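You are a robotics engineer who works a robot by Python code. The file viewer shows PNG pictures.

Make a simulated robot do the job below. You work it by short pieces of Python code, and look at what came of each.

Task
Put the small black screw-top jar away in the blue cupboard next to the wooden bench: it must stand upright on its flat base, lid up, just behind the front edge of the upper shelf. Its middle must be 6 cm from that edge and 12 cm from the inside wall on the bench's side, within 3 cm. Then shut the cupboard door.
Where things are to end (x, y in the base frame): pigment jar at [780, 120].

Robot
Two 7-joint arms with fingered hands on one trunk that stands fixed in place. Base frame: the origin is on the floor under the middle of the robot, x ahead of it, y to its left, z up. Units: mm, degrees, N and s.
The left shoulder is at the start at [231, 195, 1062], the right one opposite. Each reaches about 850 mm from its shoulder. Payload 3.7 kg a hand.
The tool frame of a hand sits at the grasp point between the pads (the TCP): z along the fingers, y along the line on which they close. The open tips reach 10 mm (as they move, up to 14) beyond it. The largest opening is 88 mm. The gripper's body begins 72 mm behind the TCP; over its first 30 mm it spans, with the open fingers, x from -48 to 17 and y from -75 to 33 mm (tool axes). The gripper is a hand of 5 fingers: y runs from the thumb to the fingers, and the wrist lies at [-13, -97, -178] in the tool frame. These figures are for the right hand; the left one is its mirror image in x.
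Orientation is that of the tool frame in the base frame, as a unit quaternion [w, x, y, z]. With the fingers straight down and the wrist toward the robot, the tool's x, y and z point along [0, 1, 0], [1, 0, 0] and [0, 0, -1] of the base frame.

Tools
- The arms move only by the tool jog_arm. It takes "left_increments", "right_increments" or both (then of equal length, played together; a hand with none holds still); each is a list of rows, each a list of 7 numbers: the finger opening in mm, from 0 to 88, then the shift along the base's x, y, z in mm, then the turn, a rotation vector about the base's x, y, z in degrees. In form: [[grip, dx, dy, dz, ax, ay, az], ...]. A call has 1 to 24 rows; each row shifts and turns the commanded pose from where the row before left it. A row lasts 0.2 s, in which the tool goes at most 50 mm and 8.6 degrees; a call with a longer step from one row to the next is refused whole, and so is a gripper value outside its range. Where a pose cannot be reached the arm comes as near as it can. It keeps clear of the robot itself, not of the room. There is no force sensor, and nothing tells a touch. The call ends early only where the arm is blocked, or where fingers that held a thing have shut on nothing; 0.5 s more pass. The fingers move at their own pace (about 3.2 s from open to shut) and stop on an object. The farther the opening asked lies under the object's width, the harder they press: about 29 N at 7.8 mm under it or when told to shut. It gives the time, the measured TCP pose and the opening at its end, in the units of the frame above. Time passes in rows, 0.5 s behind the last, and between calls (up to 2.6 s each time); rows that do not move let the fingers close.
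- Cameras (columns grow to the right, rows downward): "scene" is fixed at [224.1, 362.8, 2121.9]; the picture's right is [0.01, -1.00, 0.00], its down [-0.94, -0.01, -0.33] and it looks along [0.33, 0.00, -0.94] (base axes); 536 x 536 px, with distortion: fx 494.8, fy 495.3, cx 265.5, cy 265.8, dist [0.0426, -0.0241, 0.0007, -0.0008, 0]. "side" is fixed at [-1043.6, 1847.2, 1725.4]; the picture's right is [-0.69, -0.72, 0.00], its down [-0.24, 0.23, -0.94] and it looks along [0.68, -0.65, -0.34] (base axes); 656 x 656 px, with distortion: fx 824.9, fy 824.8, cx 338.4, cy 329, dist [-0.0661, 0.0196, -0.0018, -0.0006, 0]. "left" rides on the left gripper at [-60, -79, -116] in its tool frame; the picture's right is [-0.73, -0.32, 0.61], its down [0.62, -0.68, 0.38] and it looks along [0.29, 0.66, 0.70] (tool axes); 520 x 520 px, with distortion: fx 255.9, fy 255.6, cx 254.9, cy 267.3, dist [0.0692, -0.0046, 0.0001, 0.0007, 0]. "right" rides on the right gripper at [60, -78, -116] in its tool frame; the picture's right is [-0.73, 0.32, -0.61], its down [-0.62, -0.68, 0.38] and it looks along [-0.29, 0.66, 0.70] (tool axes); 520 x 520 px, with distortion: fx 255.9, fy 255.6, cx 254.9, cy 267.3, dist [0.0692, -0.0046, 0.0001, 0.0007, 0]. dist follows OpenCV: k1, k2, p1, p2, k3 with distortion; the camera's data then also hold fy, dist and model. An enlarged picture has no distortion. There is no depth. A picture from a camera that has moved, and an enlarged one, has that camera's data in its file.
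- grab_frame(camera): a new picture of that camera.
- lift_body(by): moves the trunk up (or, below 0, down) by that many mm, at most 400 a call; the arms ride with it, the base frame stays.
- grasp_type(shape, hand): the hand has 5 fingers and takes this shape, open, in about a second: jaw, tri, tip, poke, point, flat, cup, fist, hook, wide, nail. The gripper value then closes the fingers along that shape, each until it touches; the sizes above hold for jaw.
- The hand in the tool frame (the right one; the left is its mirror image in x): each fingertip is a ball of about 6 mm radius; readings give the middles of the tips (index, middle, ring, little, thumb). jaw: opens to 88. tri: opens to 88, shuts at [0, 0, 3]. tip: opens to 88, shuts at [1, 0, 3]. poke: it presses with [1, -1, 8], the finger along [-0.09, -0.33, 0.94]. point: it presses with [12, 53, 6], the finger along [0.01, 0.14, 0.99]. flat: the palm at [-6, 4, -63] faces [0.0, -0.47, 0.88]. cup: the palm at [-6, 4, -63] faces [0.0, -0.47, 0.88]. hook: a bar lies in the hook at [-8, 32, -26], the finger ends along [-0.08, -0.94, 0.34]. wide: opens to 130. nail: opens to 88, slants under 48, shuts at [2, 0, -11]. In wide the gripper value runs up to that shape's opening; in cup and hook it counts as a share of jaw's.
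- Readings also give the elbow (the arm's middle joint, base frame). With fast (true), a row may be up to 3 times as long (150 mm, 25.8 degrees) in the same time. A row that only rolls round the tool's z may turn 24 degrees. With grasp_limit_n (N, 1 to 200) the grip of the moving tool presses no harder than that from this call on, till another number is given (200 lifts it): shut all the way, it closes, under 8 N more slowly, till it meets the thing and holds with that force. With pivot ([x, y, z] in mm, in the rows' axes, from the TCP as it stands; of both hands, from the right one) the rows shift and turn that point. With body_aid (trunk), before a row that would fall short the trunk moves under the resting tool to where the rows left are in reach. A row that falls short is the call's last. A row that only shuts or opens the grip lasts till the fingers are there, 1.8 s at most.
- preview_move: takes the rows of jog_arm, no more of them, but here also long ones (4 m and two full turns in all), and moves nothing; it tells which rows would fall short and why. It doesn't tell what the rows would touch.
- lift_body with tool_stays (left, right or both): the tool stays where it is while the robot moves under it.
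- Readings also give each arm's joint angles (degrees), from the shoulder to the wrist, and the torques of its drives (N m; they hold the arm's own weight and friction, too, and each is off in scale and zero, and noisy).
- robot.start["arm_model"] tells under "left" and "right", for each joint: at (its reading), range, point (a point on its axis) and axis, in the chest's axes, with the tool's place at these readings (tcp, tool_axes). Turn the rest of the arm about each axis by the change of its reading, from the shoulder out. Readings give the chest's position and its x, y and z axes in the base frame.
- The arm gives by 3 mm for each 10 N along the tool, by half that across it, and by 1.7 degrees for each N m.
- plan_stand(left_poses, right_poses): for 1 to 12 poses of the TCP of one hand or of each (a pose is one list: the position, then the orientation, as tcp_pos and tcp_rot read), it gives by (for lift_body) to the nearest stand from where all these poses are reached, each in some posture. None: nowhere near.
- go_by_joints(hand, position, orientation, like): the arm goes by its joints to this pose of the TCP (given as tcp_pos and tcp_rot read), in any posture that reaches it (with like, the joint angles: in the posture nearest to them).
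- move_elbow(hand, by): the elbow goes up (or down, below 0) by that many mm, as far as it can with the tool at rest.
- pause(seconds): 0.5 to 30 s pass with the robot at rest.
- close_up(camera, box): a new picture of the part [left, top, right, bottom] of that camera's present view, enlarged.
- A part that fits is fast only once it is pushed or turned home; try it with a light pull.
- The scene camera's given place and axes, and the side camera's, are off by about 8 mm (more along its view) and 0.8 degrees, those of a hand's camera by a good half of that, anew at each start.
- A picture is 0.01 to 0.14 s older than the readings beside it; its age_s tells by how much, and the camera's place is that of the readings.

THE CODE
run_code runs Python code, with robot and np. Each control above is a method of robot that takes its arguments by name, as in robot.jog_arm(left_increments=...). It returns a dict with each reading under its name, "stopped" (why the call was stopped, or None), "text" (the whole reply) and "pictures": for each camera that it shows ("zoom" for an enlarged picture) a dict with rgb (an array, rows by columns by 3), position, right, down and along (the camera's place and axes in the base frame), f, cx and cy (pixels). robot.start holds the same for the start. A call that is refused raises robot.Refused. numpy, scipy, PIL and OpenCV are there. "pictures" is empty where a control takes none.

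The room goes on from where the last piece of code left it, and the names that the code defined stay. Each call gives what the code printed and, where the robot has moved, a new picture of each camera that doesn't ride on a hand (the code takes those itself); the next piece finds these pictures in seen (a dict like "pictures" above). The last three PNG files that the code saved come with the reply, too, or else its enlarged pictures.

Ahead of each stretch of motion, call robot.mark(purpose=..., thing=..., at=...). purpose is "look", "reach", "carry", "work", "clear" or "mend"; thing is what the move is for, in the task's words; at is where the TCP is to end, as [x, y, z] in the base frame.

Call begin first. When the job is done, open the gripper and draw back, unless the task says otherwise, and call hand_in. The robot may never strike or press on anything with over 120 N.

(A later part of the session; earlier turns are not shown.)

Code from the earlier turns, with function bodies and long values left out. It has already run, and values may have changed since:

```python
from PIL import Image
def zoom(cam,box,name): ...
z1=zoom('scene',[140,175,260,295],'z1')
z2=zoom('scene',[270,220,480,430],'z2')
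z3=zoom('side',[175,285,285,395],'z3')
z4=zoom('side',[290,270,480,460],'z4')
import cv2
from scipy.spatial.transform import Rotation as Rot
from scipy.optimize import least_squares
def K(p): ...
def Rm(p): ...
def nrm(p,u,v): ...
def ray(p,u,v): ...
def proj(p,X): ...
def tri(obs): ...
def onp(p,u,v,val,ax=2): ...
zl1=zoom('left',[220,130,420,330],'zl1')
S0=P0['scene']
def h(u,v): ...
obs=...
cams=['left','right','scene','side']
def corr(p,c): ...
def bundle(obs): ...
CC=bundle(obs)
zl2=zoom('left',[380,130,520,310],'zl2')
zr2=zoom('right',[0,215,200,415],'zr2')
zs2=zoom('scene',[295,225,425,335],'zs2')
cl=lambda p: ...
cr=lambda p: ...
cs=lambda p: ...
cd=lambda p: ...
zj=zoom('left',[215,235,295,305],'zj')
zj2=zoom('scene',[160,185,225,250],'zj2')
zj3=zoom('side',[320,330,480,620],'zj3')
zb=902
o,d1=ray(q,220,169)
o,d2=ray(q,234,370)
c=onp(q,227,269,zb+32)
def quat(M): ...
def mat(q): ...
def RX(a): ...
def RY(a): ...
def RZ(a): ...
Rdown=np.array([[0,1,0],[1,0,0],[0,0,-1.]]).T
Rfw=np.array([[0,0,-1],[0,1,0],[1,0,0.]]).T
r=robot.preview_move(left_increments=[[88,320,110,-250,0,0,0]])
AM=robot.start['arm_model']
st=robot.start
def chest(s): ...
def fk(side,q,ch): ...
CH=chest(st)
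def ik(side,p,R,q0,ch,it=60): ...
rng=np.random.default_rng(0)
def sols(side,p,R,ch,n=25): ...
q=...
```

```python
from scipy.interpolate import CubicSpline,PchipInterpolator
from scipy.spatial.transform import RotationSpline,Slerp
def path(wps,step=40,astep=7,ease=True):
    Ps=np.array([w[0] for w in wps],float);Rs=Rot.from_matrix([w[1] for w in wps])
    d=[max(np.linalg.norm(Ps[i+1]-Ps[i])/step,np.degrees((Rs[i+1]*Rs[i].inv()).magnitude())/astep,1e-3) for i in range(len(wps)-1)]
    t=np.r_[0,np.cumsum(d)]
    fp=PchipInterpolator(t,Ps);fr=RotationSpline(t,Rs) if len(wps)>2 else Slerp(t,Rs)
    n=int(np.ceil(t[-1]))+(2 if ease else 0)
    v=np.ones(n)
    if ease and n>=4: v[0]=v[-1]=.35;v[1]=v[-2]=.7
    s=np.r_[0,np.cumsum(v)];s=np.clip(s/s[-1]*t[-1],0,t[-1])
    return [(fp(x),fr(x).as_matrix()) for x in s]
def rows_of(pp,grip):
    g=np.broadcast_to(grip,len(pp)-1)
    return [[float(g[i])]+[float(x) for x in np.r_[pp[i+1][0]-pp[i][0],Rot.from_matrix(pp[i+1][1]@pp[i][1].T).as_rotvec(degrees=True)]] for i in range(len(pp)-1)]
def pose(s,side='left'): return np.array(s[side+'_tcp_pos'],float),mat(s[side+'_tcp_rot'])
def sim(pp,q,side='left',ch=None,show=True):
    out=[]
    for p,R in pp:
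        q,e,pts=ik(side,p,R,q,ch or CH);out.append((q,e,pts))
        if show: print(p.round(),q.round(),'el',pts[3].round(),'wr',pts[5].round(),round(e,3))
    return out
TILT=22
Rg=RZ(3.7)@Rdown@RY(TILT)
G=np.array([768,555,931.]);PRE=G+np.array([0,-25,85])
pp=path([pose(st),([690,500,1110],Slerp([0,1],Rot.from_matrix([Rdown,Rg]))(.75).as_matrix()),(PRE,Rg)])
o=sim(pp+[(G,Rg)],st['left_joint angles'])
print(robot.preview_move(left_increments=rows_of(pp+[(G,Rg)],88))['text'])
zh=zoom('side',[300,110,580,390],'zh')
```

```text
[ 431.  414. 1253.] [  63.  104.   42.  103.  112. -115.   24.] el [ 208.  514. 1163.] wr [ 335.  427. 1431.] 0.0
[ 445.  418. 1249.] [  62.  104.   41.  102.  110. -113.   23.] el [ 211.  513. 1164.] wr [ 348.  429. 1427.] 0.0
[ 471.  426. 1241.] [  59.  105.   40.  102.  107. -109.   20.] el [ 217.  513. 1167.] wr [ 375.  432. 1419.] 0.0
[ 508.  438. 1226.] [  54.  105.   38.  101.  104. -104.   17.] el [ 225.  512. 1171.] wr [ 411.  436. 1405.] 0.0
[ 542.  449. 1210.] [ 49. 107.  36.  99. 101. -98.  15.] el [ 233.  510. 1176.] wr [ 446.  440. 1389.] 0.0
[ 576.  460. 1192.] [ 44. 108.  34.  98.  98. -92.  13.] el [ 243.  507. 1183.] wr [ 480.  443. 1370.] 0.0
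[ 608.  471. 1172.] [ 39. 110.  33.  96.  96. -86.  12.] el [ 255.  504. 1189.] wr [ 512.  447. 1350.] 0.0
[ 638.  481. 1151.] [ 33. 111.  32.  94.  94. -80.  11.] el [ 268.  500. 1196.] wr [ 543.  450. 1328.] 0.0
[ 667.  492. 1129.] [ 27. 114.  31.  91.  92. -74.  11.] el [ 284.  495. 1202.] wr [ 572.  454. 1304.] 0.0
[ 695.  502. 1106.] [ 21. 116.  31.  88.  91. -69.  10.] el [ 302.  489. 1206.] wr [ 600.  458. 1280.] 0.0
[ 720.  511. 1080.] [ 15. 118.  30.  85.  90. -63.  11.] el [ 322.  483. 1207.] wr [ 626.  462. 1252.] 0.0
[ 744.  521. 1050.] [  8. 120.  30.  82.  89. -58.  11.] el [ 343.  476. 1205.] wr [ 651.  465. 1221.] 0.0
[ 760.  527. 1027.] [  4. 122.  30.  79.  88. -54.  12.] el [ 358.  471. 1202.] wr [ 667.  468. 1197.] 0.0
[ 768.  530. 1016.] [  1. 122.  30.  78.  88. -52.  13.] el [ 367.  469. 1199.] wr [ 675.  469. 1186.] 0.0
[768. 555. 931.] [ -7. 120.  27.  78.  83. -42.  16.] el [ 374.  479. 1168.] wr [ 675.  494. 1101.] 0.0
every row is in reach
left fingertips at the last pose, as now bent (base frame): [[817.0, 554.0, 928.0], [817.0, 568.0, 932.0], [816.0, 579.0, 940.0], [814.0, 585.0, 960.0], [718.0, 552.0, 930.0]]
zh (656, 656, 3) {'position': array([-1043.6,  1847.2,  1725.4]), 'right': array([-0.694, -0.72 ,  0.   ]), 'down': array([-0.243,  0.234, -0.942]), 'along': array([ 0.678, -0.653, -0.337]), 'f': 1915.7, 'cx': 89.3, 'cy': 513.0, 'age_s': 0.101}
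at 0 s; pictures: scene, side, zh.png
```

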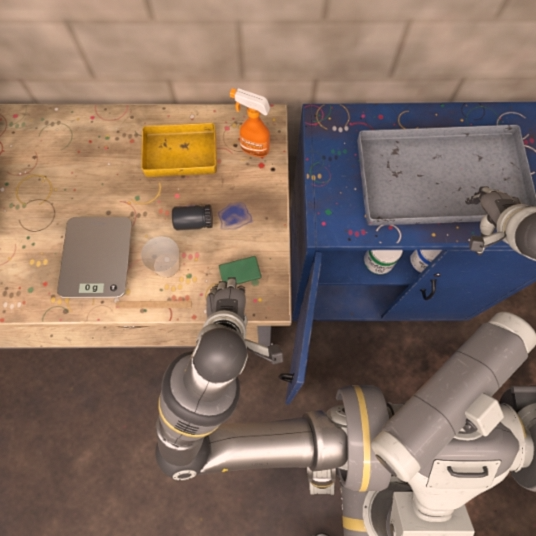

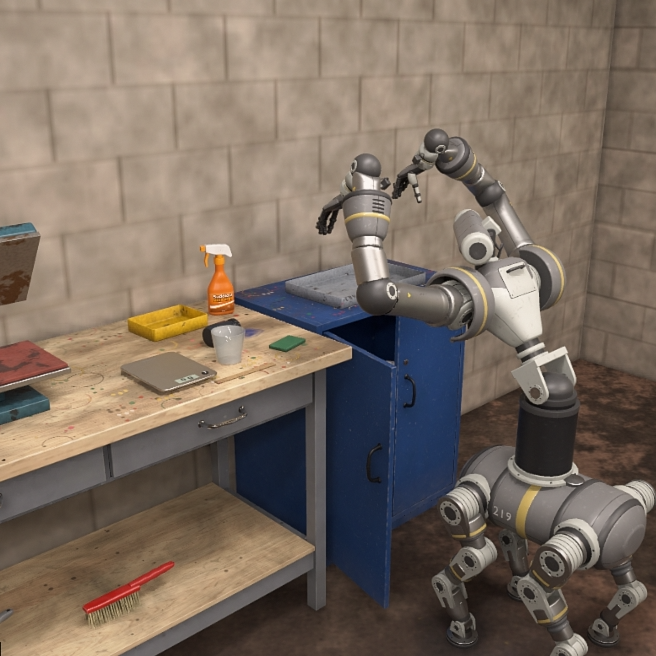

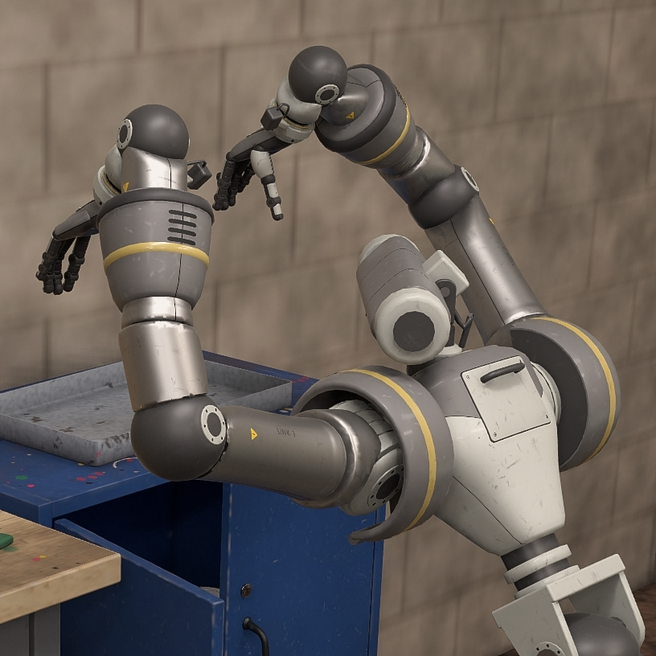

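```python
import time
def fkv(Q,side='left',ch=None):
    cp,cR=ch or CH;m=AM[side];N=len(Q);R=np.tile(np.eye(3),(N,1,1));t=np.zeros((N,3));pts=[]
    for i in range(7):
        p=np.array(m['point'][i]);a=np.array(m['axis'][i]);a=a/np.linalg.norm(a)
        pts.append(R@p+t)
        Ri=Rot.from_rotvec(np.radians(Q[:,i]-m['at'][i])[:,None]*a).as_matrix()
        t=np.einsum('nij,nj->ni',R,p-Ri@p)+t;R=R@Ri
    return (R@np.array(m['tcp'])+t)@cR.T+cp,cR@R@np.array(m['tool_axes']).T,np.stack(pts,1)@cR.T+cp
def sbox(X,lo,hi):
    lo=np.array(lo,float);hi=np.array(hi,float);d=np.abs(X-(lo+hi)/2)-(hi-lo)/2
    return np.linalg.norm(np.maximum(d,0),axis=-1)+np.minimum(d.max(-1),0)
def scap(X,a,b,r):
    a=np.array(a,float);b=np.array(b,float);t=np.clip((X-a)@(b-a)/((b-a)@(b-a)),0,1)
    return np.linalg.norm(X-a-t[...,None]*(b-a),axis=-1)-r
def world(X):
    Xd=(X-[691,222,0])@RZ(170.1)
    return dict(bench=sbox(X,[497,302,700],[1150,2000,903]),top=sbox(X,[696,-480,877],[1150,255,902]),wall=sbox(X,[696,231,0],[1150,255,902]),
      rdoor=sbox(X,[696,-480,0],[714,-112,902]),rhandle=scap(X,[665,-158,510],[665,-158,620],12),shelf=sbox(X,[724,-480,455],[1150,255,478]),tray=sbox(X,[750,-380,900],[1060,100,950]),
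      door=sbox(Xd,[0,-9,98],[346,9,876]),tub=scap(X,[826,-50,480],[826,-50,570],68),cup=scap(X,[647,619,900],[647,619,975],47),spray=scap(X,[990,385,900],[990,385,1120],55),
      rhand=np.minimum(scap(X,[630,-35,1290],[550,-25,1290],45),scap(X,[520,30,1385],[500,-35,1446],45)),head=scap(X,[350,-110,1240],[350,110,1240],65),
      trunk=np.minimum(scap(X,[215,0,1074],[100,0,920],105),scap(X,[0,0,500],[0,0,850],110)))
JAX=np.array([-np.cos(np.radians(TILT)),0,-np.sin(np.radians(TILT))])
HP=np.array([[13,-64,-134],[-60,-79,-116],[0,-25,-85],[25,-25,-85],[-3,25,-55],[30,25,-55],[-5,40,-5],[30,40,-12],[0,-42,-5],[0,-45,-45]]);HR=np.array([38,25,30,30,20,20,12,12,11,14])
def spheres(Q,jar=True,side='left',ch=None):
    p,R,pts=fkv(Q,side,ch)
    S=[pts[:,2]+(pts[:,3]-pts[:,2])*f for f in(0,.25,.5,.75,1)]+[pts[:,4]+(pts[:,5]-pts[:,4])*f for f in(-.2,0,.3,.5,.65,1)]
    r=[55,50,50,50,50,45,45,52,62,62,40]
    H=HP*([1,1,1] if side=='left' else [-1,1,1]);hr=list(HR)
    if jar: H=np.vstack([H,JAX*25,-JAX*22]);hr+=[39,39]
    X=np.concatenate([np.stack(S,1),p[:,None]+np.einsum('nij,kj->nki',R,H)],1)
    return X,np.array(r+hr),p,R,pts
def clear(Q,**k):
    X,r,p,R,pts=spheres(np.atleast_2d(Q),**k);W=world(X);out=[]
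    for n in range(len(X)):
        c=sorted((float((v[n]-r).min().round()),nm,int((v[n]-r).argmin())) for nm,v in W.items());out.append(c[:2])
    return out
RG=np.array(AM['left']['range'])
S=sols('left',G,Rg,CH,60)
S.sort(key=lambda s:(s[0][1]>90,s[0][5]>0,s[1][3][2]))
for q,pts in S: print(q.round(),pts[3].round())
```

```text
[ 88.  34.  13.  78.  11. -92. -30.] [458. 387. 909.]
[ 95.  18.  32.  78. -11. -92. -48.] [505. 316. 914.]
[ 99.  13.  39.  78. -19. -90. -54.] [521. 291. 926.]
[ 99.  13.  40.  78. -20. -90. -55.] [522. 289. 927.]
[ 92.  60. -26.  78.  43. -79.  -5.] [391. 477. 980.]
[ 95.  62. -32.  78.  46. -77.  -2.] [386. 483. 991.]
[123.  -2.  77.  78. -53. -71. -80.] [ 564.  212. 1041.]
[124.  -2.  77.  78. -53. -71. -80.] [ 564.  212. 1042.]
[ 159.   68. -127.   78.   73.  -52.   14.] [ 367.  495. 1123.]
[ 167.   65. -139.   78.   77.  -48.   15.] [ 369.  489. 1143.]
[ 168.   64. -142.   78.   78.  -47.   15.] [ 370.  488. 1147.]
[ 164.   10.  136.   78. -104.  -26.  -92.] [ 505.  275. 1237.]
[  87.   40.    5.   78. -161.   90.  157.] [440. 412. 917.]
[ 97.  15.  36.  78. 164.  91. 128.] [515. 301. 921.]
[ 97.  15.  36.  78. 164.  91. 128.] [515. 301. 921.]
[102.  10.  45.  78. 155.  88. 121.] [531. 274. 938.]
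[  88.   53.  -13.   78. -146.   84.  169.] [407. 457. 951.]
[  89.   55.  -16.   78. -143.   83.  171.] [403. 463. 958.]
[  89.   56.  -18.   78. -142.   82.  172.] [400. 466. 963.]
[  89.   56.  -18.   78. -142.   82.  172.] [400. 467. 963.]
[ 128.   71.  -83.   78. -118.   63. -172.] [ 368.  500. 1065.]
[ 128.   71.  -83.   78. -118.   63. -172.] [ 368.  500. 1066.]
[135.  -3.  93.  78. 115.  60.  93.] [ 563.  206. 1101.]
[ 152.   69. -116.   78. -110.   55. -168.] [ 366.  498. 1107.]
[ 155.   69. -121.   78. -109.   54. -167.] [ 367.  497. 1114.]
[ 169.   64. -144.   78. -101.   46. -165.] [ 370.  487. 1150.]
[ 170.   63. -146.   78. -100.   45. -164.] [ 371.  485. 1154.]
[170.  17. 146.  78.  56.  17.  98.] [ 481.  308. 1253.]
[-61. 110. 109.  78.  59. -66.   6.] [ 370.  499. 1050.]
[-22. 112.  55.  78.  72. -53.  13.] [ 367.  496. 1120.]
[-11. 117.  35.  78.  79. -46.  16.] [ 371.  486. 1152.]
[ -1. 128.  11.  78.  94. -32.  17.] [ 387.  454. 1206.]
[ -1. 130.   8.  78.  96. -31.  17.] [ 390.  449. 1211.]
[ -31.  110.   67.   78. -111.   56. -168.] [ 366.  499. 1102.]
[ -10.  117.   34.   78. -100.   45. -164.] [ 371.  485. 1155.]
[  -0.  136.   -0.   78.  -73.   24. -166.] [ 403.  428. 1231.]
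at 0 s; pictures: none, as the robot has not moved
```

```python
from scipy.sparse import lil_matrix
PL=np.array([784,116,531.])
def optimise(Q0,pA,RA,pB,marg=45,wel=0):
    N=len(Q0)
    def per(Q):
        X,r,p,R,pts=spheres(Q);W=world(X)
        c=[]
        for nm,v in W.items():
            m=np.full((N,1),float(marg))
            if nm=='shelf': m[:]=8
            if nm in('cup','tub','trunk','head'): m[:]=25
            c.append(np.maximum(0,m-(v-r))*.6)
        c.append(np.maximum(0,Q-(RG[:,1]-[10,10,10,10,15,15,15]))*2);c.append(np.maximum(0,RG[:,0]+[10,8,10,10,15,15,15]-Q)*2)
        e=np.zeros((N,6));e[0,:3]=(p[0]-pA)*3;e[0,3:]=Rot.from_matrix(R[0]@RA.T).as_rotvec(degrees=True)*10
        e[-1,:3]=(p[-1]-pB)*3;e[-1,3:]=(R[-1]@JAX-[0,0,1])*600
        c.append(e)
        return np.hstack(c),np.hstack([Q*[1,1,.7,1,.5,.6,.5],p/8,R.reshape(N,9)*25])
    D1=np.diff(np.eye(N),axis=0);D=np.vstack([D1,2*np.diff(np.eye(N),2,axis=0)])
    def f(x):
        a,b=per(x.reshape(N,7));return np.r_[a.ravel(),(D@b).ravel()]
    def jac(x):
        import scipy.sparse as sp
        Q=x.reshape(N,7);a,b=per(Q);A=[];B=[]
        for j in range(7):
            Q2=Q.copy();Q2[:,j]+=1e-3;a2,b2=per(Q2);A.append((a2-a)/1e-3);B.append((b2-b)/1e-3)
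        A=np.stack(A,-1);B=np.stack(B,-1)
        return sp.vstack([sp.block_diag([sp.csr_matrix(z) for z in A]),sp.kron(sp.csr_matrix(D),sp.eye(b.shape[1]))@sp.block_diag(list(B))]).tocsr()
    x=Q0.ravel().copy();lam=1;r=f(x)
    for it in range(120):
        J=jac(x);Hh=(J.T@J).toarray();g=J.T@r
        while lam<1e6:
            x2=x-np.linalg.solve(Hh+lam*np.eye(len(x)),g);r2=f(x2)
            if r2@r2<r@r:break
            lam*=4
        else: break
        done=r@r-r2@r2<1e-2;x,r=x2,r2;lam/=3
        if done:break
    return x.reshape(N,7),r@r
def show(Q,**k):
    X,r,p,R,pts=spheres(Q,**k);C=clear(Q,**k)
    for i in range(len(Q)): print(i,p[i].round(),Q[i].round(),'el',pts[i,3].round(),'up',(R[i]@JAX).round(2),'z',R[i][:,2].round(2),C[i])
LIFT=G+[0,-10,70]
qa=ik('left',LIFT,Rg,[108,55,-35,78,45,-80,0],CH)[0];print(qa)
res=[]
for mid,qb in [([100,10,-20,125,10,-90,-60],[53,-13,23,50,130,-22,-75]),([100,10,-20,125,-20,-90,-90],[54,-6,-14,45,-100,-37,-153]),([120,20,-60,125,60,-80,-30],[53,-13,23,50,130,-22,-75])]:
    Q0=np.vstack([np.linspace(qa,mid,13),np.linspace(mid,qb,14)[1:]])
    t=time.time();Q,c=optimise(Q0,LIFT,Rg,PL+[0,0,25]);print('cost',c,time.time()-t);res.append((c,Q))
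res.sort(key=lambda a:a[0]);show(res[0][1]);print();show(res[-1][1][::2])
```

```text
[106.984  60.939 -35.722  76.477  46.474 -84.857  -4.428]
cost 7284.91404754508 0.534034013748169
cost 4749.211165776466 0.5329596996307373
cost 8377.402751478405 0.7073910236358643
0 [ 768.  545. 1001.] [ 98.  48. -10.  76.  29. -94. -16.] el [441. 440. 975.] up [ 0.06 -1.   -0.  ] z [-0.03  0.37 -0.93] [(41.0, 'bench', 4), (47.0, 'cup', 22)]
1 [ 782.  531. 1039.] [104.  42. -10.  76.  17. -97. -24.] el [472. 415. 986.] up [ 0.04 -0.99 -0.15] z [-0.03  0.51 -0.86] [(36.0, 'bench', 4), (79.0, 'cup', 22)]
2 [ 794.  510. 1072.] [108.  35.  -9.  75.   5. -99. -31.] el [499. 384. 994.] up [ 0.01 -0.96 -0.29] z [-0.05  0.63 -0.78] [(41.0, 'bench', 4), (93.0, 'door', 2)]
3 [ 802.  484. 1099.] [ 110.   28.   -9.   76.   -8. -100.  -39.] el [521. 348. 998.] up [-0.02 -0.9  -0.43] z [-0.07  0.73 -0.68] [(45.0, 'bench', 4), (91.0, 'door', 3)]
4 [ 806.  453. 1119.] [ 111.   21.   -8.   77.  -21. -100.  -47.] el [538. 311. 997.] up [-0.04 -0.83 -0.55] z [-0.09  0.82 -0.56] [(44.0, 'bench', 4), (81.0, 'door', 4)]
5 [ 803.  419. 1132.] [ 110.   14.   -7.   78.  -34. -100.  -54.] el [548. 272. 990.] up [-0.08 -0.75 -0.66] z [-0.13  0.89 -0.43] [(42.0, 'bench', 4), (65.0, 'door', 4)]
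6 [ 794.  383. 1137.] [ 108.    7.   -6.   80.  -46. -100.  -62.] el [552. 234. 978.] up [-0.13 -0.66 -0.74] z [-0.17  0.94 -0.3 ] [(51.0, 'bench', 4), (52.0, 'door', 4)]
7 [ 779.  347. 1136.] [ 105.    1.   -7.   82.  -58. -100.  -69.] el [549. 199. 960.] up [-0.18 -0.56 -0.81] z [-0.22  0.96 -0.16] [(42.0, 'door', 4), (68.0, 'bench', 4)]
8 [ 759.  314. 1127.] [ 101.   -4.   -8.   85.  -69. -100.  -75.] el [539. 169. 936.] up [-0.25 -0.47 -0.85] z [-0.26  0.97 -0.01] [(41.0, 'door', 4), (64.0, 'trunk', 0)]
9 [ 734.  283. 1112.] [  95.   -8.  -11.   89.  -79. -100.  -82.] el [523. 147. 907.] up [-0.33 -0.37 -0.87] z [-0.29  0.95  0.13] [(49.0, 'door', 4), (58.0, 'trunk', 0)]
10 [ 707.  255. 1093.] [  88.  -10.  -14.   92.  -88. -100.  -88.] el [501. 129. 876.] up [-0.42 -0.29 -0.86] z [-0.31  0.91  0.28] [(54.0, 'trunk', 0), (65.0, 'door', 4)]
11 [ 679.  229. 1071.] [  81.  -12.  -17.   95.  -97. -100.  -93.] el [473. 116. 846.] up [-0.51 -0.22 -0.83] z [-0.31  0.85  0.42] [(49.0, 'trunk', 0), (50.0, 'top', 8)]
12 [ 651.  205. 1047.] [  74.  -14.  -20.   97. -106.  -99.  -99.] el [440. 106. 818.] up [-0.61 -0.16 -0.78] z [-0.29  0.79  0.54] [(43.0, 'top', 9), (45.0, 'trunk', 0)]
13 [ 627.  183. 1020.] [  66.  -15.  -23.   98. -114.  -98. -103.] el [403. 100. 792.] up [-0.7  -0.11 -0.7 ] z [-0.24  0.71  0.66] [(41.0, 'trunk', 0), (47.0, 'top', 10)]
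14 [607. 164. 989.] [  58.  -15.  -25.   98. -120.  -97. -106.] el [363.  97. 771.] up [-0.8  -0.06 -0.6 ] z [-0.15  0.62  0.77] [(37.0, 'trunk', 0), (40.0, 'top', 16)]
15 [596. 150. 951.] [  50.  -15.  -25.   97. -125.  -95. -108.] el [322.  97. 756.] up [-0.89 -0.02 -0.46] z [-0.02  0.54  0.84] [(33.0, 'trunk', 0), (43.0, 'top', 16)]
16 [592. 139. 909.] [  43.  -15.  -24.   94. -129.  -92. -110.] el [285.  98. 747.] up [-0.96  0.03 -0.29] z [0.14 0.45 0.88] [(30.0, 'trunk', 0), (45.0, 'door', 17)]
17 [596. 132. 867.] [  38.  -15.  -23.   91. -131.  -88. -112.] el [256. 100. 743.] up [-0.99  0.08 -0.1 ] z [0.32 0.35 0.88] [(27.0, 'trunk', 0), (39.0, 'top', 22)]
18 [612. 126. 826.] [  35.  -15.  -20.   87. -133.  -81. -114.] el [239. 102. 741.] up [-0.98  0.13  0.11] z [0.51 0.24 0.83] [(26.0, 'trunk', 0), (43.0, 'top', 22)]
19 [638. 122. 788.] [  33.  -15.  -17.   83. -135.  -72. -118.] el [234. 104. 741.] up [-0.93  0.18  0.32] z [0.67 0.12 0.73] [(25.0, 'trunk', 0), (49.0, 'door', 17)]
20 [668. 117. 750.] [  34.  -15.  -13.   79. -137.  -62. -122.] el [236. 105. 741.] up [-0.84  0.2   0.51] z [ 0.81 -0.    0.59] [(25.0, 'trunk', 0), (47.0, 'door', 17)]
21 [699. 114. 711.] [  35.  -15.   -9.   76. -139.  -52. -126.] el [244. 106. 740.] up [-0.7   0.2   0.68] z [ 0.9  -0.12  0.42] [(26.0, 'trunk', 0), (48.0, 'door', 17)]
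22 [728. 111. 671.] [  37.  -15.   -4.   72. -141.  -41. -131.] el [257. 108. 741.] up [-0.54  0.18  0.82] z [ 0.95 -0.23  0.22] [(26.0, 'trunk', 0), (45.0, 'door', 15)]
23 [753. 110. 631.] [  40.  -15.    1.   69. -144.  -30. -137.] el [273. 109. 742.] up [-0.37  0.14  0.92] z [ 0.94 -0.33  0.02] [(28.0, 'trunk', 0), (44.0, 'door', 15)]
24 [772. 112. 593.] [  44.  -15.    6.   65. -146.  -18. -144.] el [292. 112. 744.] up [-0.18  0.08  0.98] z [ 0.89 -0.41 -0.18] [(30.0, 'trunk', 0), (46.0, 'door', 16)]
25 [784. 116. 556.] [  47.  -15.   12.   61. -149.   -6. -151.] el [312. 115. 748.] up [-0.  0.  1.] z [ 0.79 -0.48 -0.37] [(17.0, 'shelf', 22), (32.0, 'trunk', 0)]

0 [ 768.  545. 1001.] [ 98.  49. -11.  76.  30. -94. -15.] el [439. 443. 976.] up [ 0.06 -1.    0.  ] z [-0.02  0.37 -0.93] [(44.0, 'bench', 4), (47.0, 'cup', 22)]
1 [ 799.  504. 1093.] [105.  42.  -4.  79.  27. -91. -18.] el [472. 417. 992.] up [-0.04 -1.    0.04] z [ 0.26  0.33 -0.91] [(42.0, 'bench', 4), (97.0, 'door', 2)]
2 [ 821.  455. 1168.] [109.  32.   4.  83.  24. -87. -21.] el [505. 376. 999.] up [-0.15 -0.99  0.05] z [ 0.51  0.26 -0.82] [(46.0, 'bench', 4), (91.0, 'spray', 21)]
3 [ 835.  404. 1229.] [111.  22.  12.  87.  21. -80. -24.] el [533. 325. 999.] up [-0.24 -0.97  0.04] z [ 0.73  0.17 -0.66] [(46.0, 'bench', 4), (86.0, 'door', 3)]
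4 [ 840.  353. 1272.] [110.  11.  18.  93.  19. -70. -28.] el [549. 267. 990.] up [-0.32 -0.95  0.02] z [ 0.89  0.09 -0.45] [(44.0, 'bench', 4), (64.0, 'door', 4)]
5 [ 833.  307. 1293.] [107.   0.  22.  99.  22. -58. -33.] el [551. 209. 967.] up [-0.37 -0.93 -0.01] z [ 0.98  0.01 -0.22] [(45.0, 'door', 4), (63.0, 'bench', 4)]
6 [ 813.  270. 1294.] [100.  -8.  23. 105.  29. -44. -38.] el [537. 164. 931.] up [-0.4  -0.92 -0.02] z [ 1.   -0.03  0.02] [(43.0, 'door', 4), (58.0, 'trunk', 0)]
7 [ 781.  244. 1277.] [ 90. -12.  20. 111.  39. -30. -43.] el [508. 139. 884.] up [-0.42 -0.91 -0.01] z [ 0.97 -0.04  0.22] [(46.0, 'door', 5), (51.0, 'trunk', 0)]
8 [ 746.  225. 1246.] [ 80. -14.  15. 117.  52. -15. -49.] el [468. 124. 838.] up [-0.44 -0.9   0.04] z [ 0.93 -0.03  0.36] [(47.0, 'trunk', 0), (48.0, 'door', 6)]
9 [ 722.  209. 1197.] [ 68. -15.   8. 121.  64.  -2. -55.] el [418. 114. 797.] up [-0.49 -0.86  0.17] z [ 0.92 -0.01  0.4 ] [(42.0, 'trunk', 0), (47.0, 'door', 8)]
10 [ 735.  189. 1093.] [ 55. -16.   2. 121.  76.   9. -59.] el [353. 106. 764.] up [-0.52 -0.75  0.41] z [ 0.97 -0.03  0.26] [(35.0, 'trunk', 0), (44.0, 'door', 9)]
11 [780. 126. 800.] [ 40. -16.  -0. 100.  90.  11. -56.] el [272. 103. 744.] up [-0.32 -0.48  0.81] z [ 0.93 -0.26 -0.25] [(17.0, 'top', 21), (26.0, 'trunk', 0)]
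12 [783. 108. 612.] [ 43. -15.   7.  75. 104.   2. -52.] el [289. 115. 743.] up [-0.08 -0.17  0.98] z [ 0.78 -0.48 -0.41] [(30.0, 'trunk', 0), (44.0, 'door', 14)]
at 0 s; pictures: none, as the robot has not moved
```

```python
import inspect,scipy.sparse as sp
def optimise(Q0,pA,RA,pB,marg=50,upby=.45,RB=None,qA=None,ch=None):
    N=len(Q0);upmin=np.clip(np.linspace(0,1,N)/upby,0,1)**2*.93
    def per(Q):
        X,r,p,R,pts=spheres(Q,ch=ch);W=world(X)
        c=[]
        for nm,v in W.items():
            m=float(marg)
            if nm=='shelf': m=8
            if nm in('cup','tub','trunk','head'): m=30
            c.append(np.maximum(0,m-(v-r))*.8)
        c.append(np.maximum(0,Q-(RG[:,1]-[10,10,10,10,15,15,15]))*2);c.append(np.maximum(0,RG[:,0]+[10,8,10,10,15,15,15]-Q)*2)
        e=np.zeros((N,13));e[0,:3]=(p[0]-pA)*3;e[0,3:6]=Rot.from_matrix(R[0]@RA.T).as_rotvec(degrees=True)*10
        if qA is not None: e[0,6:]=(Q[0]-qA)*10
        e[-1,:3]=(p[-1]-pB)*3;e[-1,3:6]=(R[-1]@JAX-[0,0,1])*600
        if RB is not None: e[-1,3:6]=Rot.from_matrix(R[-1]@RB.T).as_rotvec(degrees=True)*10
        c.append(e);c.append(np.maximum(0,upmin-(R@JAX)[:,2])[:,None]*200)
        return np.hstack(c),np.hstack([Q*[1,1,.8,1,.7,.7,.7],p/4,R.reshape(N,9)*25])
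    D=np.vstack([np.diff(np.eye(N),axis=0),2*np.diff(np.eye(N),2,axis=0)])
    def f(x):
        a,b=per(x.reshape(N,7));return np.r_[a.ravel(),(D@b).ravel()]
    def jac(x):
        Q=x.reshape(N,7);a,b=per(Q);A=[];B=[]
        for j in range(7):
            Q2=Q.copy();Q2[:,j]+=1e-3;a2,b2=per(Q2);A.append((a2-a)/1e-3);B.append((b2-b)/1e-3)
        A=np.stack(A,-1);B=np.stack(B,-1)
        return sp.vstack([sp.block_diag([sp.csr_matrix(z) for z in A]),sp.kron(sp.csr_matrix(D),sp.eye(b.shape[1]))@sp.block_diag(list(B))]).tocsr()
    x=Q0.ravel().copy();lam=1;r=f(x)
    for it in range(150):
        J=jac(x);Hh=(J.T@J).toarray();g=J.T@r
        while lam<1e6:
            x2=x-np.linalg.solve(Hh+lam*np.eye(len(x)),g);r2=f(x2)
            if r2@r2<r@r:break
            lam*=4
        else: break
        done=r@r-r2@r2<1e-2;x,r=x2,r2;lam/=3
        if done:break
    return x.reshape(N,7),r@r
res=[]
Rmid=RZ(-90)@RY(TILT)@Rfw
Sm=[s for s in sols('left',[600,-70,950],Rmid,CH,40) if s[1][3][1]<200]
for q,pts in Sm: print(q.round(),pts[3].round())
qa2=ik('left',LIFT,Rg,[98,48,-10,76,-151,94,164],CH)[0]
for k in range(24):
    a=[qa,qa2][k%2];mid=Sm[rng.integers(len(Sm))][0];q5=mid[4]+rng.uniform(-40,40)
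    qb=[49,-14,12,58,q5,np.sign(mid[5])*10,np.clip((55-q5-mid[6]+180)%360-180+mid[6],-170,170)]
    Q0=np.vstack([np.linspace(a,mid,15),np.linspace(mid,qb,16)[1:]])
    Q,c=optimise(Q0,LIFT,Rg,PL+[0,0,25]);res.append((c,Q))
res.sort(key=lambda a:a[0]);print([round(c) for c,Q in res]);show(res[0][1])
```

```text
[ 48. -23. -11. 136.  25. -92.  44.] [310.  61. 767.]
[  54.   -2.  -20.  136. -149.   81. -115.] [346. 173. 749.]
[7177, 7177, 7177, 7177, 7177, 7177, 7177, 7177, 10953, 10953, 10953, 10953, 10953, 10953, 32626, 32626, 32626, 32626, 32626, 32626, 38710, 38710, 38710, 38710]
0 [ 768.  545. 1001.] [ 99.  52. -16.  76.  34. -92. -13.] el [431. 453. 986.] up [ 0.06 -1.    0.  ] z [-0.03  0.37 -0.93] [(47.0, 'cup', 22), (56.0, 'bench', 4)]
1 [ 787.  501. 1030.] [104.  47. -14.  76.  34. -95. -10.] el [456. 433. 992.] up [ 0.04 -0.99  0.1 ] z [ 0.04  0.28 -0.96] [(48.0, 'bench', 4), (92.0, 'cup', 22)]
2 [ 804.  455. 1057.] [107.  41. -12.  76.  33. -98.  -7.] el [480. 409. 998.] up [ 0.   -0.98  0.19] z [ 0.1   0.19 -0.98] [(47.0, 'bench', 4), (93.0, 'spray', 17)]
3 [ 819.  408. 1081.] [109.  35.  -9.  77.  31. -99.  -5.] el [ 502.  382. 1002.] up [-0.04 -0.96  0.28] z [ 0.16  0.09 -0.98] [(49.0, 'bench', 4), (66.0, 'spray', 17)]
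4 [ 832.  361. 1101.] [ 111.   28.   -5.   78.   29. -100.   -2.] el [ 521.  352. 1004.] up [-0.09 -0.93  0.37] z [ 0.21 -0.01 -0.98] [(51.0, 'bench', 4), (55.0, 'spray', 18)]
5 [ 840.  313. 1119.] [ 112.   22.   -1.   79.   27. -101.    1.] el [ 536.  319. 1003.] up [-0.14 -0.88  0.45] z [ 0.26 -0.11 -0.96] [(50.0, 'bench', 4), (55.0, 'spray', 18)]
6 [ 844.  266. 1131.] [ 111.   15.    3.   81.   25. -101.    3.] el [547. 285. 998.] up [-0.19 -0.82  0.53] z [ 0.3  -0.21 -0.93] [(46.0, 'bench', 4), (75.0, 'door', 4)]
7 [ 842.  221. 1137.] [ 110.    9.    7.   85.   23. -101.    6.] el [552. 250. 987.] up [-0.24 -0.76  0.61] z [ 0.32 -0.32 -0.89] [(49.0, 'bench', 4), (61.0, 'door', 4)]
8 [ 834.  178. 1137.] [ 108.    2.   10.   89.   22. -101.    9.] el [553. 215. 973.] up [-0.28 -0.67  0.68] z [ 0.33 -0.43 -0.84] [(49.0, 'door', 4), (62.0, 'bench', 4)]
9 [ 820.  140. 1132.] [ 104.   -3.   12.   95.   22. -101.   12.] el [547. 183. 954.] up [-0.32 -0.58  0.75] z [ 0.32 -0.54 -0.78] [(45.0, 'door', 4), (64.0, 'trunk', 0)]
10 [ 801.  107. 1119.] [ 100.   -8.   13.  101.   24. -101.   16.] el [536. 158. 930.] up [-0.34 -0.48  0.81] z [ 0.29 -0.63 -0.72] [(47.0, 'door', 4), (58.0, 'trunk', 0)]
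11 [ 776.   80. 1102.] [  94.  -11.   12.  107.   27. -100.   19.] el [519. 141. 902.] up [-0.35 -0.39  0.85] z [ 0.26 -0.71 -0.66] [(53.0, 'trunk', 0), (54.0, 'door', 4)]
12 [ 747.   56. 1082.] [  88.  -13.   11.  113.   31. -100.   23.] el [499. 129. 873.] up [-0.35 -0.3   0.89] z [ 0.21 -0.77 -0.6 ] [(50.0, 'trunk', 0), (60.0, 'door', 5)]
13 [ 716.   35. 1060.] [ 81. -14.   9. 119.  35. -99.  27.] el [473. 120. 845.] up [-0.35 -0.22  0.91] z [ 0.15 -0.82 -0.55] [(47.0, 'trunk', 0), (54.0, 'tray', 22)]
14 [ 684.   17. 1036.] [ 74. -15.   7. 125.  39. -98.  29.] el [444. 114. 818.] up [-0.33 -0.15  0.93] z [ 0.09 -0.85 -0.51] [(44.0, 'trunk', 0), (49.0, 'tray', 22)]
15 [ 653.    1. 1011.] [ 67. -15.   4. 129.  42. -97.  31.] el [411. 111. 793.] up [-0.31 -0.1   0.94] z [ 0.04 -0.88 -0.48] [(41.0, 'trunk', 0), (56.0, 'top', 22)]
16 [626. -12. 983.] [ 59. -15.   2. 133.  44. -94.  31.] el [374. 110. 772.] up [-0.28 -0.05  0.96] z [-0.02 -0.89 -0.45] [(38.0, 'trunk', 0), (49.0, 'top', 22)]
17 [604. -22. 952.] [ 51. -15.  -0. 134.  45. -91.  31.] el [335. 111. 756.] up [-0.23 -0.02  0.97] z [-0.06 -0.91 -0.42] [(35.0, 'trunk', 0), (46.0, 'top', 18)]
18 [593. -29. 917.] [ 44. -14.  -2. 134.  46. -87.  30.] el [297. 114. 745.] up [-0.17 -0.    0.99] z [-0.08 -0.92 -0.39] [(32.0, 'trunk', 0), (45.0, 'top', 18)]
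19 [593. -30. 880.] [ 39. -13.  -3. 132.  46. -82.  28.] el [265. 119. 739.] up [-0.11  0.01  0.99] z [-0.06 -0.93 -0.37] [(30.0, 'trunk', 0), (49.0, 'door', 9)]
20 [603. -27. 842.] [ 35. -12.  -3. 128.  45. -75.  27.] el [243. 124. 736.] up [-0.06  0.02  1.  ] z [-0.02 -0.93 -0.36] [(30.0, 'trunk', 0), (48.0, 'top', 17)]
21 [621. -20. 806.] [ 33. -12.  -2. 124.  44. -67.  25.] el [230. 128. 735.] up [-0.04  0.03  1.  ] z [ 0.05 -0.94 -0.35] [(29.0, 'trunk', 0), (50.0, 'door', 9)]
22 [643.  -9. 771.] [ 32. -11.  -1. 118.  44. -59.  24.] el [225. 130. 735.] up [-0.02  0.04  1.  ] z [ 0.14 -0.93 -0.34] [(29.0, 'trunk', 0), (50.0, 'door', 9)]
23 [667.   4. 737.] [ 32. -11.  -0. 111.  43. -50.  23.] el [225. 130. 735.] up [-0.02  0.04  1.  ] z [ 0.24 -0.91 -0.33] [(29.0, 'trunk', 0), (49.0, 'door', 9)]
24 [692.  19. 703.] [ 33. -12.   1. 104.  43. -41.  22.] el [230. 130. 735.] up [-0.01  0.05  1.  ] z [ 0.35 -0.88 -0.33] [(30.0, 'trunk', 0), (50.0, 'door', 9)]
25 [715.  36. 671.] [ 34. -12.   2.  97.  43. -32.  21.] el [240. 128. 735.] up [-0.01  0.05  1.  ] z [ 0.45 -0.83 -0.33] [(30.0, 'trunk', 0), (50.0, 'door', 9)]
26 [736.  55. 639.] [ 37. -12.   4.  89.  43. -22.  20.] el [253. 126. 736.] up [-0.02  0.04  1.  ] z [ 0.55 -0.77 -0.33] [(30.0, 'trunk', 0), (38.0, 'tub', 22)]
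27 [755.  75. 610.] [ 40. -13.   6.  80.  43. -13.  19.] el [269. 124. 738.] up [-0.02  0.03  1.  ] z [ 0.64 -0.69 -0.34] [(31.0, 'trunk', 0), (37.0, 'tub', 22)]
28 [771.  95. 582.] [ 43. -14.   8.  71.  43.  -4.  19.] el [288. 121. 741.] up [-0.01  0.02  1.  ] z [ 0.72 -0.59 -0.36] [(32.0, 'trunk', 0), (43.0, 'shelf', 22)]
29 [784. 115. 557.] [ 47. -14.  10.  62.  43.   6.  19.] el [311. 120. 747.] up [0. 0. 1.] z [ 0.79 -0.49 -0.38] [(18.0, 'shelf', 22), (33.0, 'trunk', 0)]
at 0 s; pictures: none, as the robot has not moved
```

```python
Qc=res[0][1]
PRE=G+np.array([0,-20,85])
qpre=ik('left',PRE,Rg,[112,62,-42,76,50,-83,-2],CH)[0]
show(np.linspace(st['left_joint angles'],qpre,9),jar=False)
o=sim(path([(PRE,Rg),(G,Rg)]),qpre);print(clear(o[-1][0],jar=False))
```

```text
0 [ 431.  414. 1253.] [  63.  104.   42.  103.  112. -115.   24.] el [ 208.  514. 1163.] up [ 0.   -0.93  0.37] z [-0.  0. -1.] [(133.0, 'trunk', 0), (153.0, 'head', 0)]
1 [ 467.  459. 1229.] [  69.   99.   31.  100.  104. -111.   21.] el [ 218.  522. 1132.] up [ 0.05 -0.9   0.44] z [ 0.04 -0.07 -1.  ] [(135.0, 'trunk', 0), (158.0, 'head', 0)]
2 [ 505.  498. 1196.] [  76.   94.   21.   96.   96. -107.   18.] el [ 234.  527. 1104.] up [ 0.09 -0.88  0.48] z [ 0.06 -0.1  -0.99] [(136.0, 'trunk', 0), (162.0, 'head', 0)]
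3 [ 547.  528. 1158.] [  82.   88.   10.   93.   88. -104.   14.] el [ 255.  529. 1079.] up [ 0.12 -0.87  0.48] z [ 0.07 -0.11 -0.99] [(136.0, 'trunk', 0), (152.0, 'cup', 18)]
4 [ 591.  547. 1118.] [  88.   83.   -0.   90.   81. -100.   11.] el [ 281.  526. 1059.] up [ 0.15 -0.88  0.46] z [ 0.06 -0.08 -0.99] [(101.0, 'cup', 18), (137.0, 'trunk', 0)]
5 [ 636.  555. 1081.] [ 94.  78. -11.  87.  73. -96.   8.] el [ 310.  520. 1044.] up [ 0.16 -0.9   0.4 ] z [ 0.03 -0.02 -1.  ] [(64.0, 'cup', 18), (136.0, 'trunk', 0)]
6 [ 681.  555. 1049.] [100.  73. -22.  84.  65. -93.   5.] el [ 341.  510. 1036.] up [ 0.15 -0.94  0.31] z [ 0.    0.07 -1.  ] [(48.0, 'cup', 19), (135.0, 'trunk', 0)]
7 [ 725.  547. 1026.] [106.  67. -32.  80.  57. -89.   1.] el [ 373.  497. 1033.] up [ 0.12 -0.98  0.17] z [-0.02  0.21 -0.98] [(45.0, 'cup', 19), (115.0, 'bench', 17)]
8 [ 768.  535. 1016.] [113.  62. -43.  77.  49. -85.  -2.] el [ 404.  480. 1037.] up [ 0.07 -1.   -0.  ] z [-0.02  0.37 -0.93] [(69.0, 'cup', 19), (104.0, 'bench', 17)]
[ 768.  535. 1016.] [113.  62. -43.  77.  49. -85.  -2.] el [ 404.  480. 1037.] wr [ 675.  474. 1186.] 0.001
[ 768.  537. 1006.] [111.  63. -43.  77.  49. -84.  -2.] el [ 401.  482. 1034.] wr [ 675.  476. 1176.] 0.001
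[768. 542. 987.] [109.  64. -43.  78.  50. -81.  -1.] el [ 395.  485. 1027.] wr [ 675.  481. 1157.] 0.0
[768. 548. 960.] [105.  65. -43.  78.  50. -77.   0.] el [ 387.  488. 1019.] wr [ 675.  487. 1129.] 0.0
[768. 553. 941.] [102.  65. -43.  78.  50. -75.   1.] el [ 382.  490. 1014.] wr [ 675.  492. 1110.] 0.0
[768. 555. 931.] [101.  66. -43.  78.  50. -73.   1.] el [ 379.  491. 1011.] wr [ 675.  494. 1101.] 0.001
[[(19.0, 'bench', 17), (47.0, 'cup', 19)]]
at 0 s; pictures: none, as the robot has not moved
```

```python
PRE=G+np.array([0,-25,125])
qpre=ik('left',PRE,Rg,[113,62,-42,76,49,-85,-2],CH)[0];print(qpre)
def rep(r,side='left'):
    print('stopped',r['stopped'],'t',r['time_s'])
    for k in('tcp_pos','tcp_rot','gripper_width','joint angles','joint torques','elbow','fingertips'): print(' ',k,r[side+'_'+k])
    print('  chest',r['chest position'],r['chest axes'][0])
robot.mark(purpose='reach',thing='small black screw-top jar',at=G.tolist())
r=robot.go_by_joints(hand='left',position=PRE.tolist(),orientation=quat(Rg),like=qpre.tolist());rep(r);r1=r
L1=robot.grab_frame(camera='left')['pictures']['left']
def save2(p,n): Image.fromarray(p['rgb']).resize((1040,1040),Image.LANCZOS).save(n+'.png')
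save2(L1,'L1')
zl3=zoom('left',[220,130,420,330],'zl3')
zd3=zoom('side',[160,230,310,380],'zd3')
```

```text
[118.586  59.398 -42.427  74.456  48.006 -90.018  -4.534]
stopped None t 3.0
  tcp_pos [768.0, 530.9, 1055.6]
  tcp_rot [-0.14, 0.673, 0.714, 0.131]
  gripper_width 87.7
  joint angles [118.2, 59.2, -41.8, 74.4, 47.7, -90.1, -5.0]
  joint torques [14.63, 3.14, 6.09, 2.91, -0.31, 0.67, 0.08]
  elbow [416.8, 474.0, 1051.2]
  fingertips [[-5.5, 48.5, 1.9], [9.3, 50.0, 3.1], [23.1, 49.7, -0.2], [36.1, 47.6, -16.0], [-0.2, -49.9, 1.1]]
  chest [215.5, 0.8, 1074.6] [0.7868, -0.0001, -0.6172]
zl3 (520, 520, 3) {'position': array([ 695.7,  426. , 1140.1]), 'right': array([-0.297, -0.463, -0.835]), 'down': array([-0.725,  0.678, -0.118]), 'along': array([ 0.621,  0.571, -0.537]), 'f': 674.7, 'cx': 94.4, 'cy': 355.3, 'age_s': 0.071}
zd3 (656, 656, 3) {'position': array([-1043.6,  1847.2,  1725.4]), 'right': array([-0.694, -0.72 ,  0.   ]), 'down': array([-0.243,  0.234, -0.942]), 'along': array([ 0.678, -0.653, -0.337]), 'f': 3594.4, 'cx': 779.8, 'cy': 432.4, 'age_s': 0.095}
at 3 s; pictures: scene, side, L1.png, zl3.png, zd3.png
```

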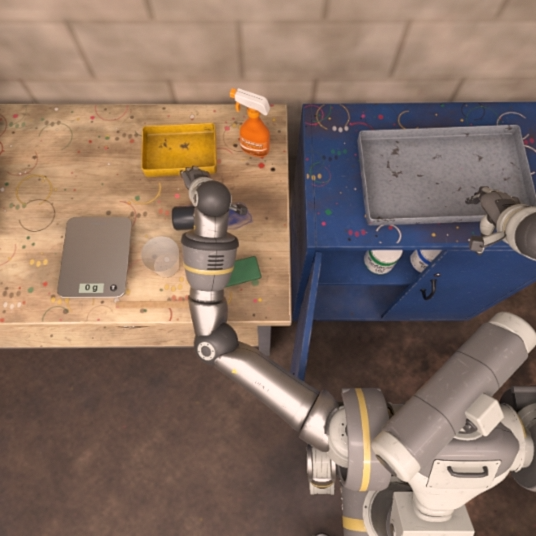

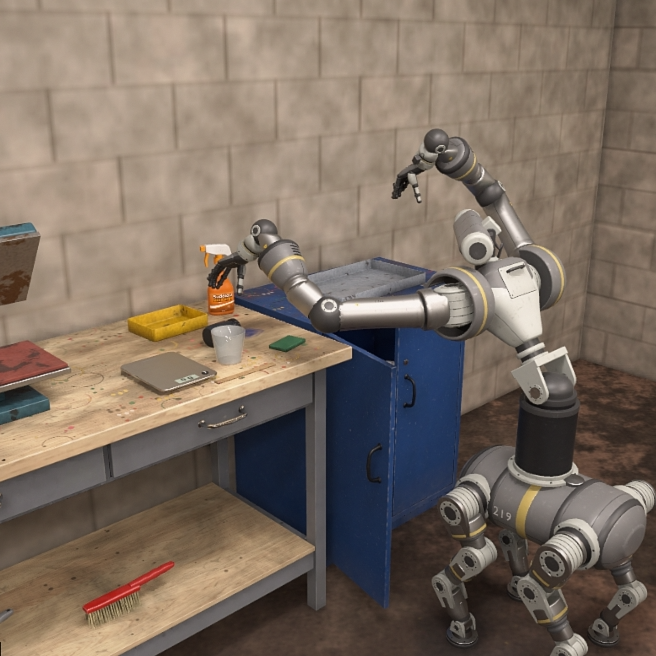

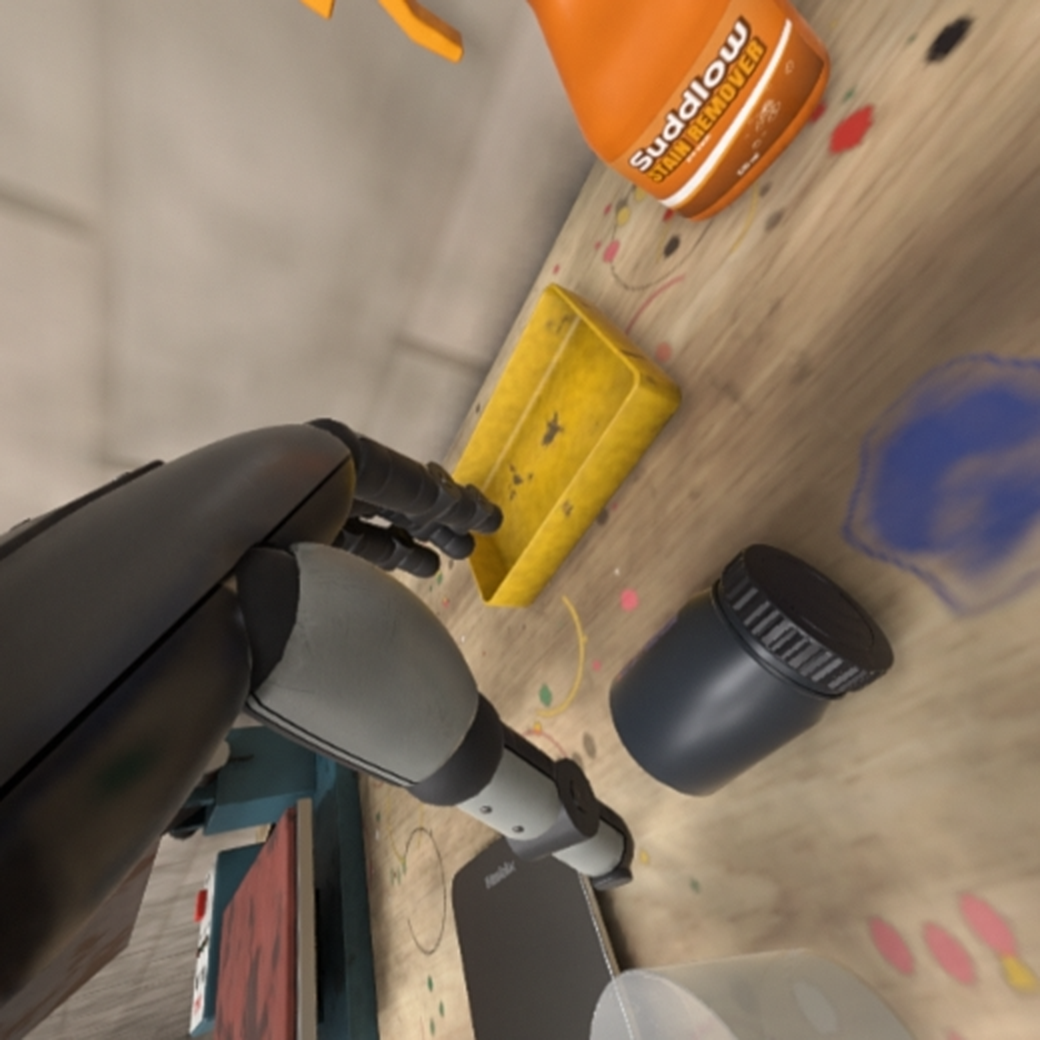

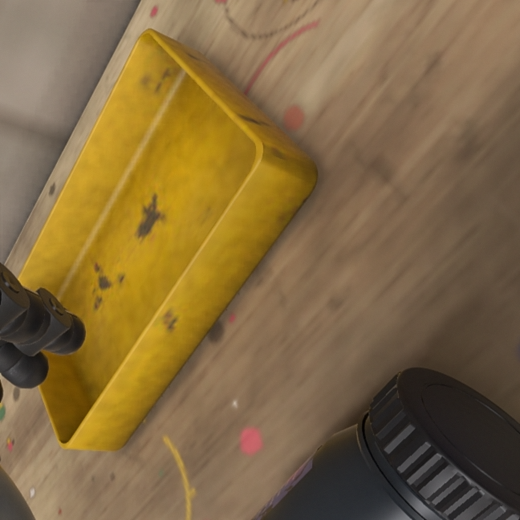

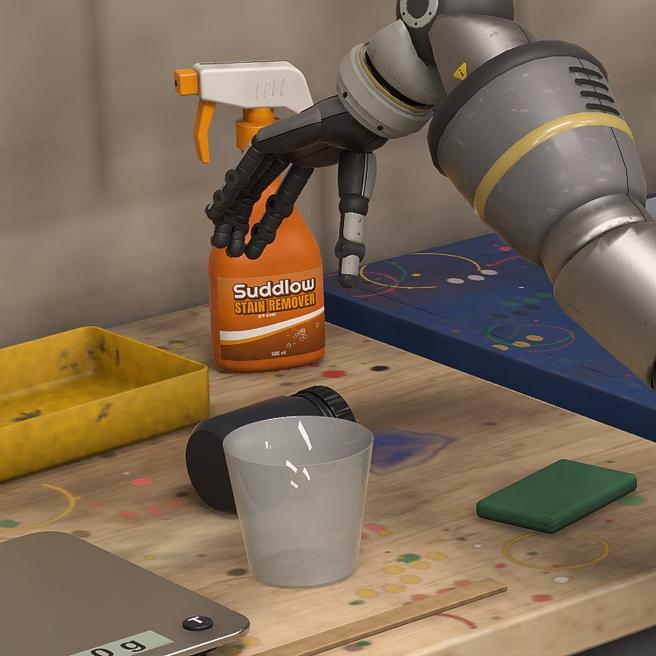

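```python
obs['A'].append(('left',L1,*h(852,130)));obs['B'].append(('left',L1,*h(949,39)))
obs['pink']=[('left',zl3,251,441),('scene',zj2,141,90),('side',z3,103,329)][:2]
obs['white']=[('left',zl3,235,404),('scene',zj2,151,35)]
obs['p1']=[('left',L1,*h(891,945)),('left',zl1,117,467),('scene',z1,195,358)]
obs['p2']=[('left',L1,*h(950,953)),('left',zj,355,501),('scene',z1,224,365)]
obs['y3']=[('left',L1,*h(1017,973)),('left',zj,394,493),('scene',z1,249,377),('side',z3,433,400)][:3]
obs['lid']=[('left',L1,*h(820,607)),('left',zj,320,178),('scene',zj2,424,256)]
p1,R1=pose(r1);tips=p1+np.array(r1['left_fingertips'])@R1.T
print(proj(cd(zd3),tips),proj(cl(L1),tips)*2+.5,proj(L1,tips)*2+.5)
p0,R0_=pose(st);tips0=p0+np.array(st['left_fingertips'])@R0_.T
known=[('side',zd3,349,277,tips[4],2),('left',zj,188,192,tips0[0],8),('left',zj,97,273,tips0[1],8)]
def bundle(obs,known):
    names=list(obs)
    X0=np.array([tri([o[1:] for o in obs[n]])[0] for n in names])
    def res(x):
        C={c:x[6*i:6*i+6] for i,c in enumerate(cams)};X=x[24:].reshape(-1,3);r=[]
        for c in cams:
            s=.55 if c in('left','right') else 1
            r+=list(C[c]/(s*np.array([5,5,10,.5,.5,.5])))
        for n,Xi in zip(names,X):
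            for c,p,u,v in obs[n]:
                r+=list((proj(corr(p,C[c]),Xi)[0]-[u,v])/max(.7 if p['f']<300 else 1.0,p['f']/(2500 if c in('scene','side') else 700)))
        for c,p,u,v,Xi,sig in known: r+=list((proj(corr(p,C[c]),Xi)[0]-[u,v])/sig)
        return np.array(r)
    s=least_squares(res,np.r_[np.zeros(24),X0.ravel()],loss='soft_l1')
    C={c:s.x[6*i:6*i+6] for i,c in enumerate(cams)}
    for c in cams: print(c,C[c])
    for n,b in zip(names,s.x[24:].reshape(-1,3)): print(n,b.round(1))
    print('rms',np.sqrt(np.mean(s.fun[24:]**2)),np.abs(s.fun[24:]).max(),s.fun[-2*len(known):])
    return C
CC=bundle(obs,known)
PROF=[(0,27),(5,31.6),(67,31.6),(77,27.5),(85,30),(99,30)]
def drawjar(p,base,ax,name,scale=1):
    im=cv2.resize(p['rgb'],None,fx=scale,fy=scale,interpolation=cv2.INTER_CUBIC).copy();ax=np.array(ax,float);ax/=np.linalg.norm(ax)
    u=np.cross(ax,[1,0,0]);u/=np.linalg.norm(u);v=np.cross(ax,u);a=np.linspace(0,2*np.pi,60)[:,None]
    for s,rr in PROF:
        uv=(proj(p,base+ax*s+rr*(np.cos(a)*u+np.sin(a)*v))+.5)*scale-.5
        cv2.polylines(im,[np.round(uv*8).astype(np.int32)],True,(0,255,0),1,cv2.LINE_AA,3)
    Image.fromarray(im).save(name+'.png')
zl4=zoom('left',[285,250,465,420],'zl4')
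jax=np.array([.064,-.998,0]);lid=tri([(cl(L1),*h(820,607)),(cl(zj),320,178),(cs(zj2),424,256)])[0];base=lid-99*jax;print(base)
drawjar(cl(zl4),base,jax,'a');drawjar(cs(zj2),base,jax,'b');drawjar(cd(z3),base,jax,'c')
```

```text
[[249.503 253.25 ]
 [230.767 250.783]
 [216.505 242.378]
 [209.622 215.891]
 [342.941 280.718]] [[485.028 519.276]
 [456.625 543.681]
 [424.034 564.268]
 [366.221 575.742]
 [593.765 830.99 ]] [[482.194 514.922]
 [454.44  539.111]
 [422.505 559.464]
 [365.764 570.657]
 [587.496 813.757]]
left [-0.647 -3.127  9.311 -0.061 -0.113 -0.172]
right [-1.458 -1.506  0.056 -0.252 -0.058  0.096]
scene [ 1.175  2.687 16.565 -0.165 -0.026  0.808]
side [-0.745  0.23  -2.553  0.164  0.074 -0.084]
A [941.7 375.3 900.2]
B [929.1 344.  900.7]
C [766.  210.6 898.7]
D [799.1 196.6 899.6]
E [908.9 215.9 898.1]
F [1060.4  167.7  899.7]
H [621.9 562.1 900. ]
I [699.9 232.6 896.6]
J [736.  124.6 897.8]
K [500.9 303.7 897.3]
doorcorner [356.6 281.7 869.7]
pink [850.  604.1 899.8]
white [870.3 601.7 900. ]
p1 [678.7 577.7 899.3]
p2 [674.  560.5 899.5]
y3 [667.1 546.1 898.8]
lid [771.3 504.7 934.9]
rms 0.43356315212235813 2.771547627853382 [-0.744  0.073  0.322 -0.125 -0.376  0.096]
zl4 (520, 520, 3) {'position': array([ 695.7,  426. , 1140.1]), 'right': array([-0.297, -0.463, -0.835]), 'down': array([-0.725,  0.678, -0.118]), 'along': array([ 0.621,  0.571, -0.537]), 'f': 773.3, 'cx': -88.7, 'cy': 60.6, 'age_s': 0.071}
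[765.687 603.659 934.178]
at 3 s; pictures: a.png, b.png, c.png
```

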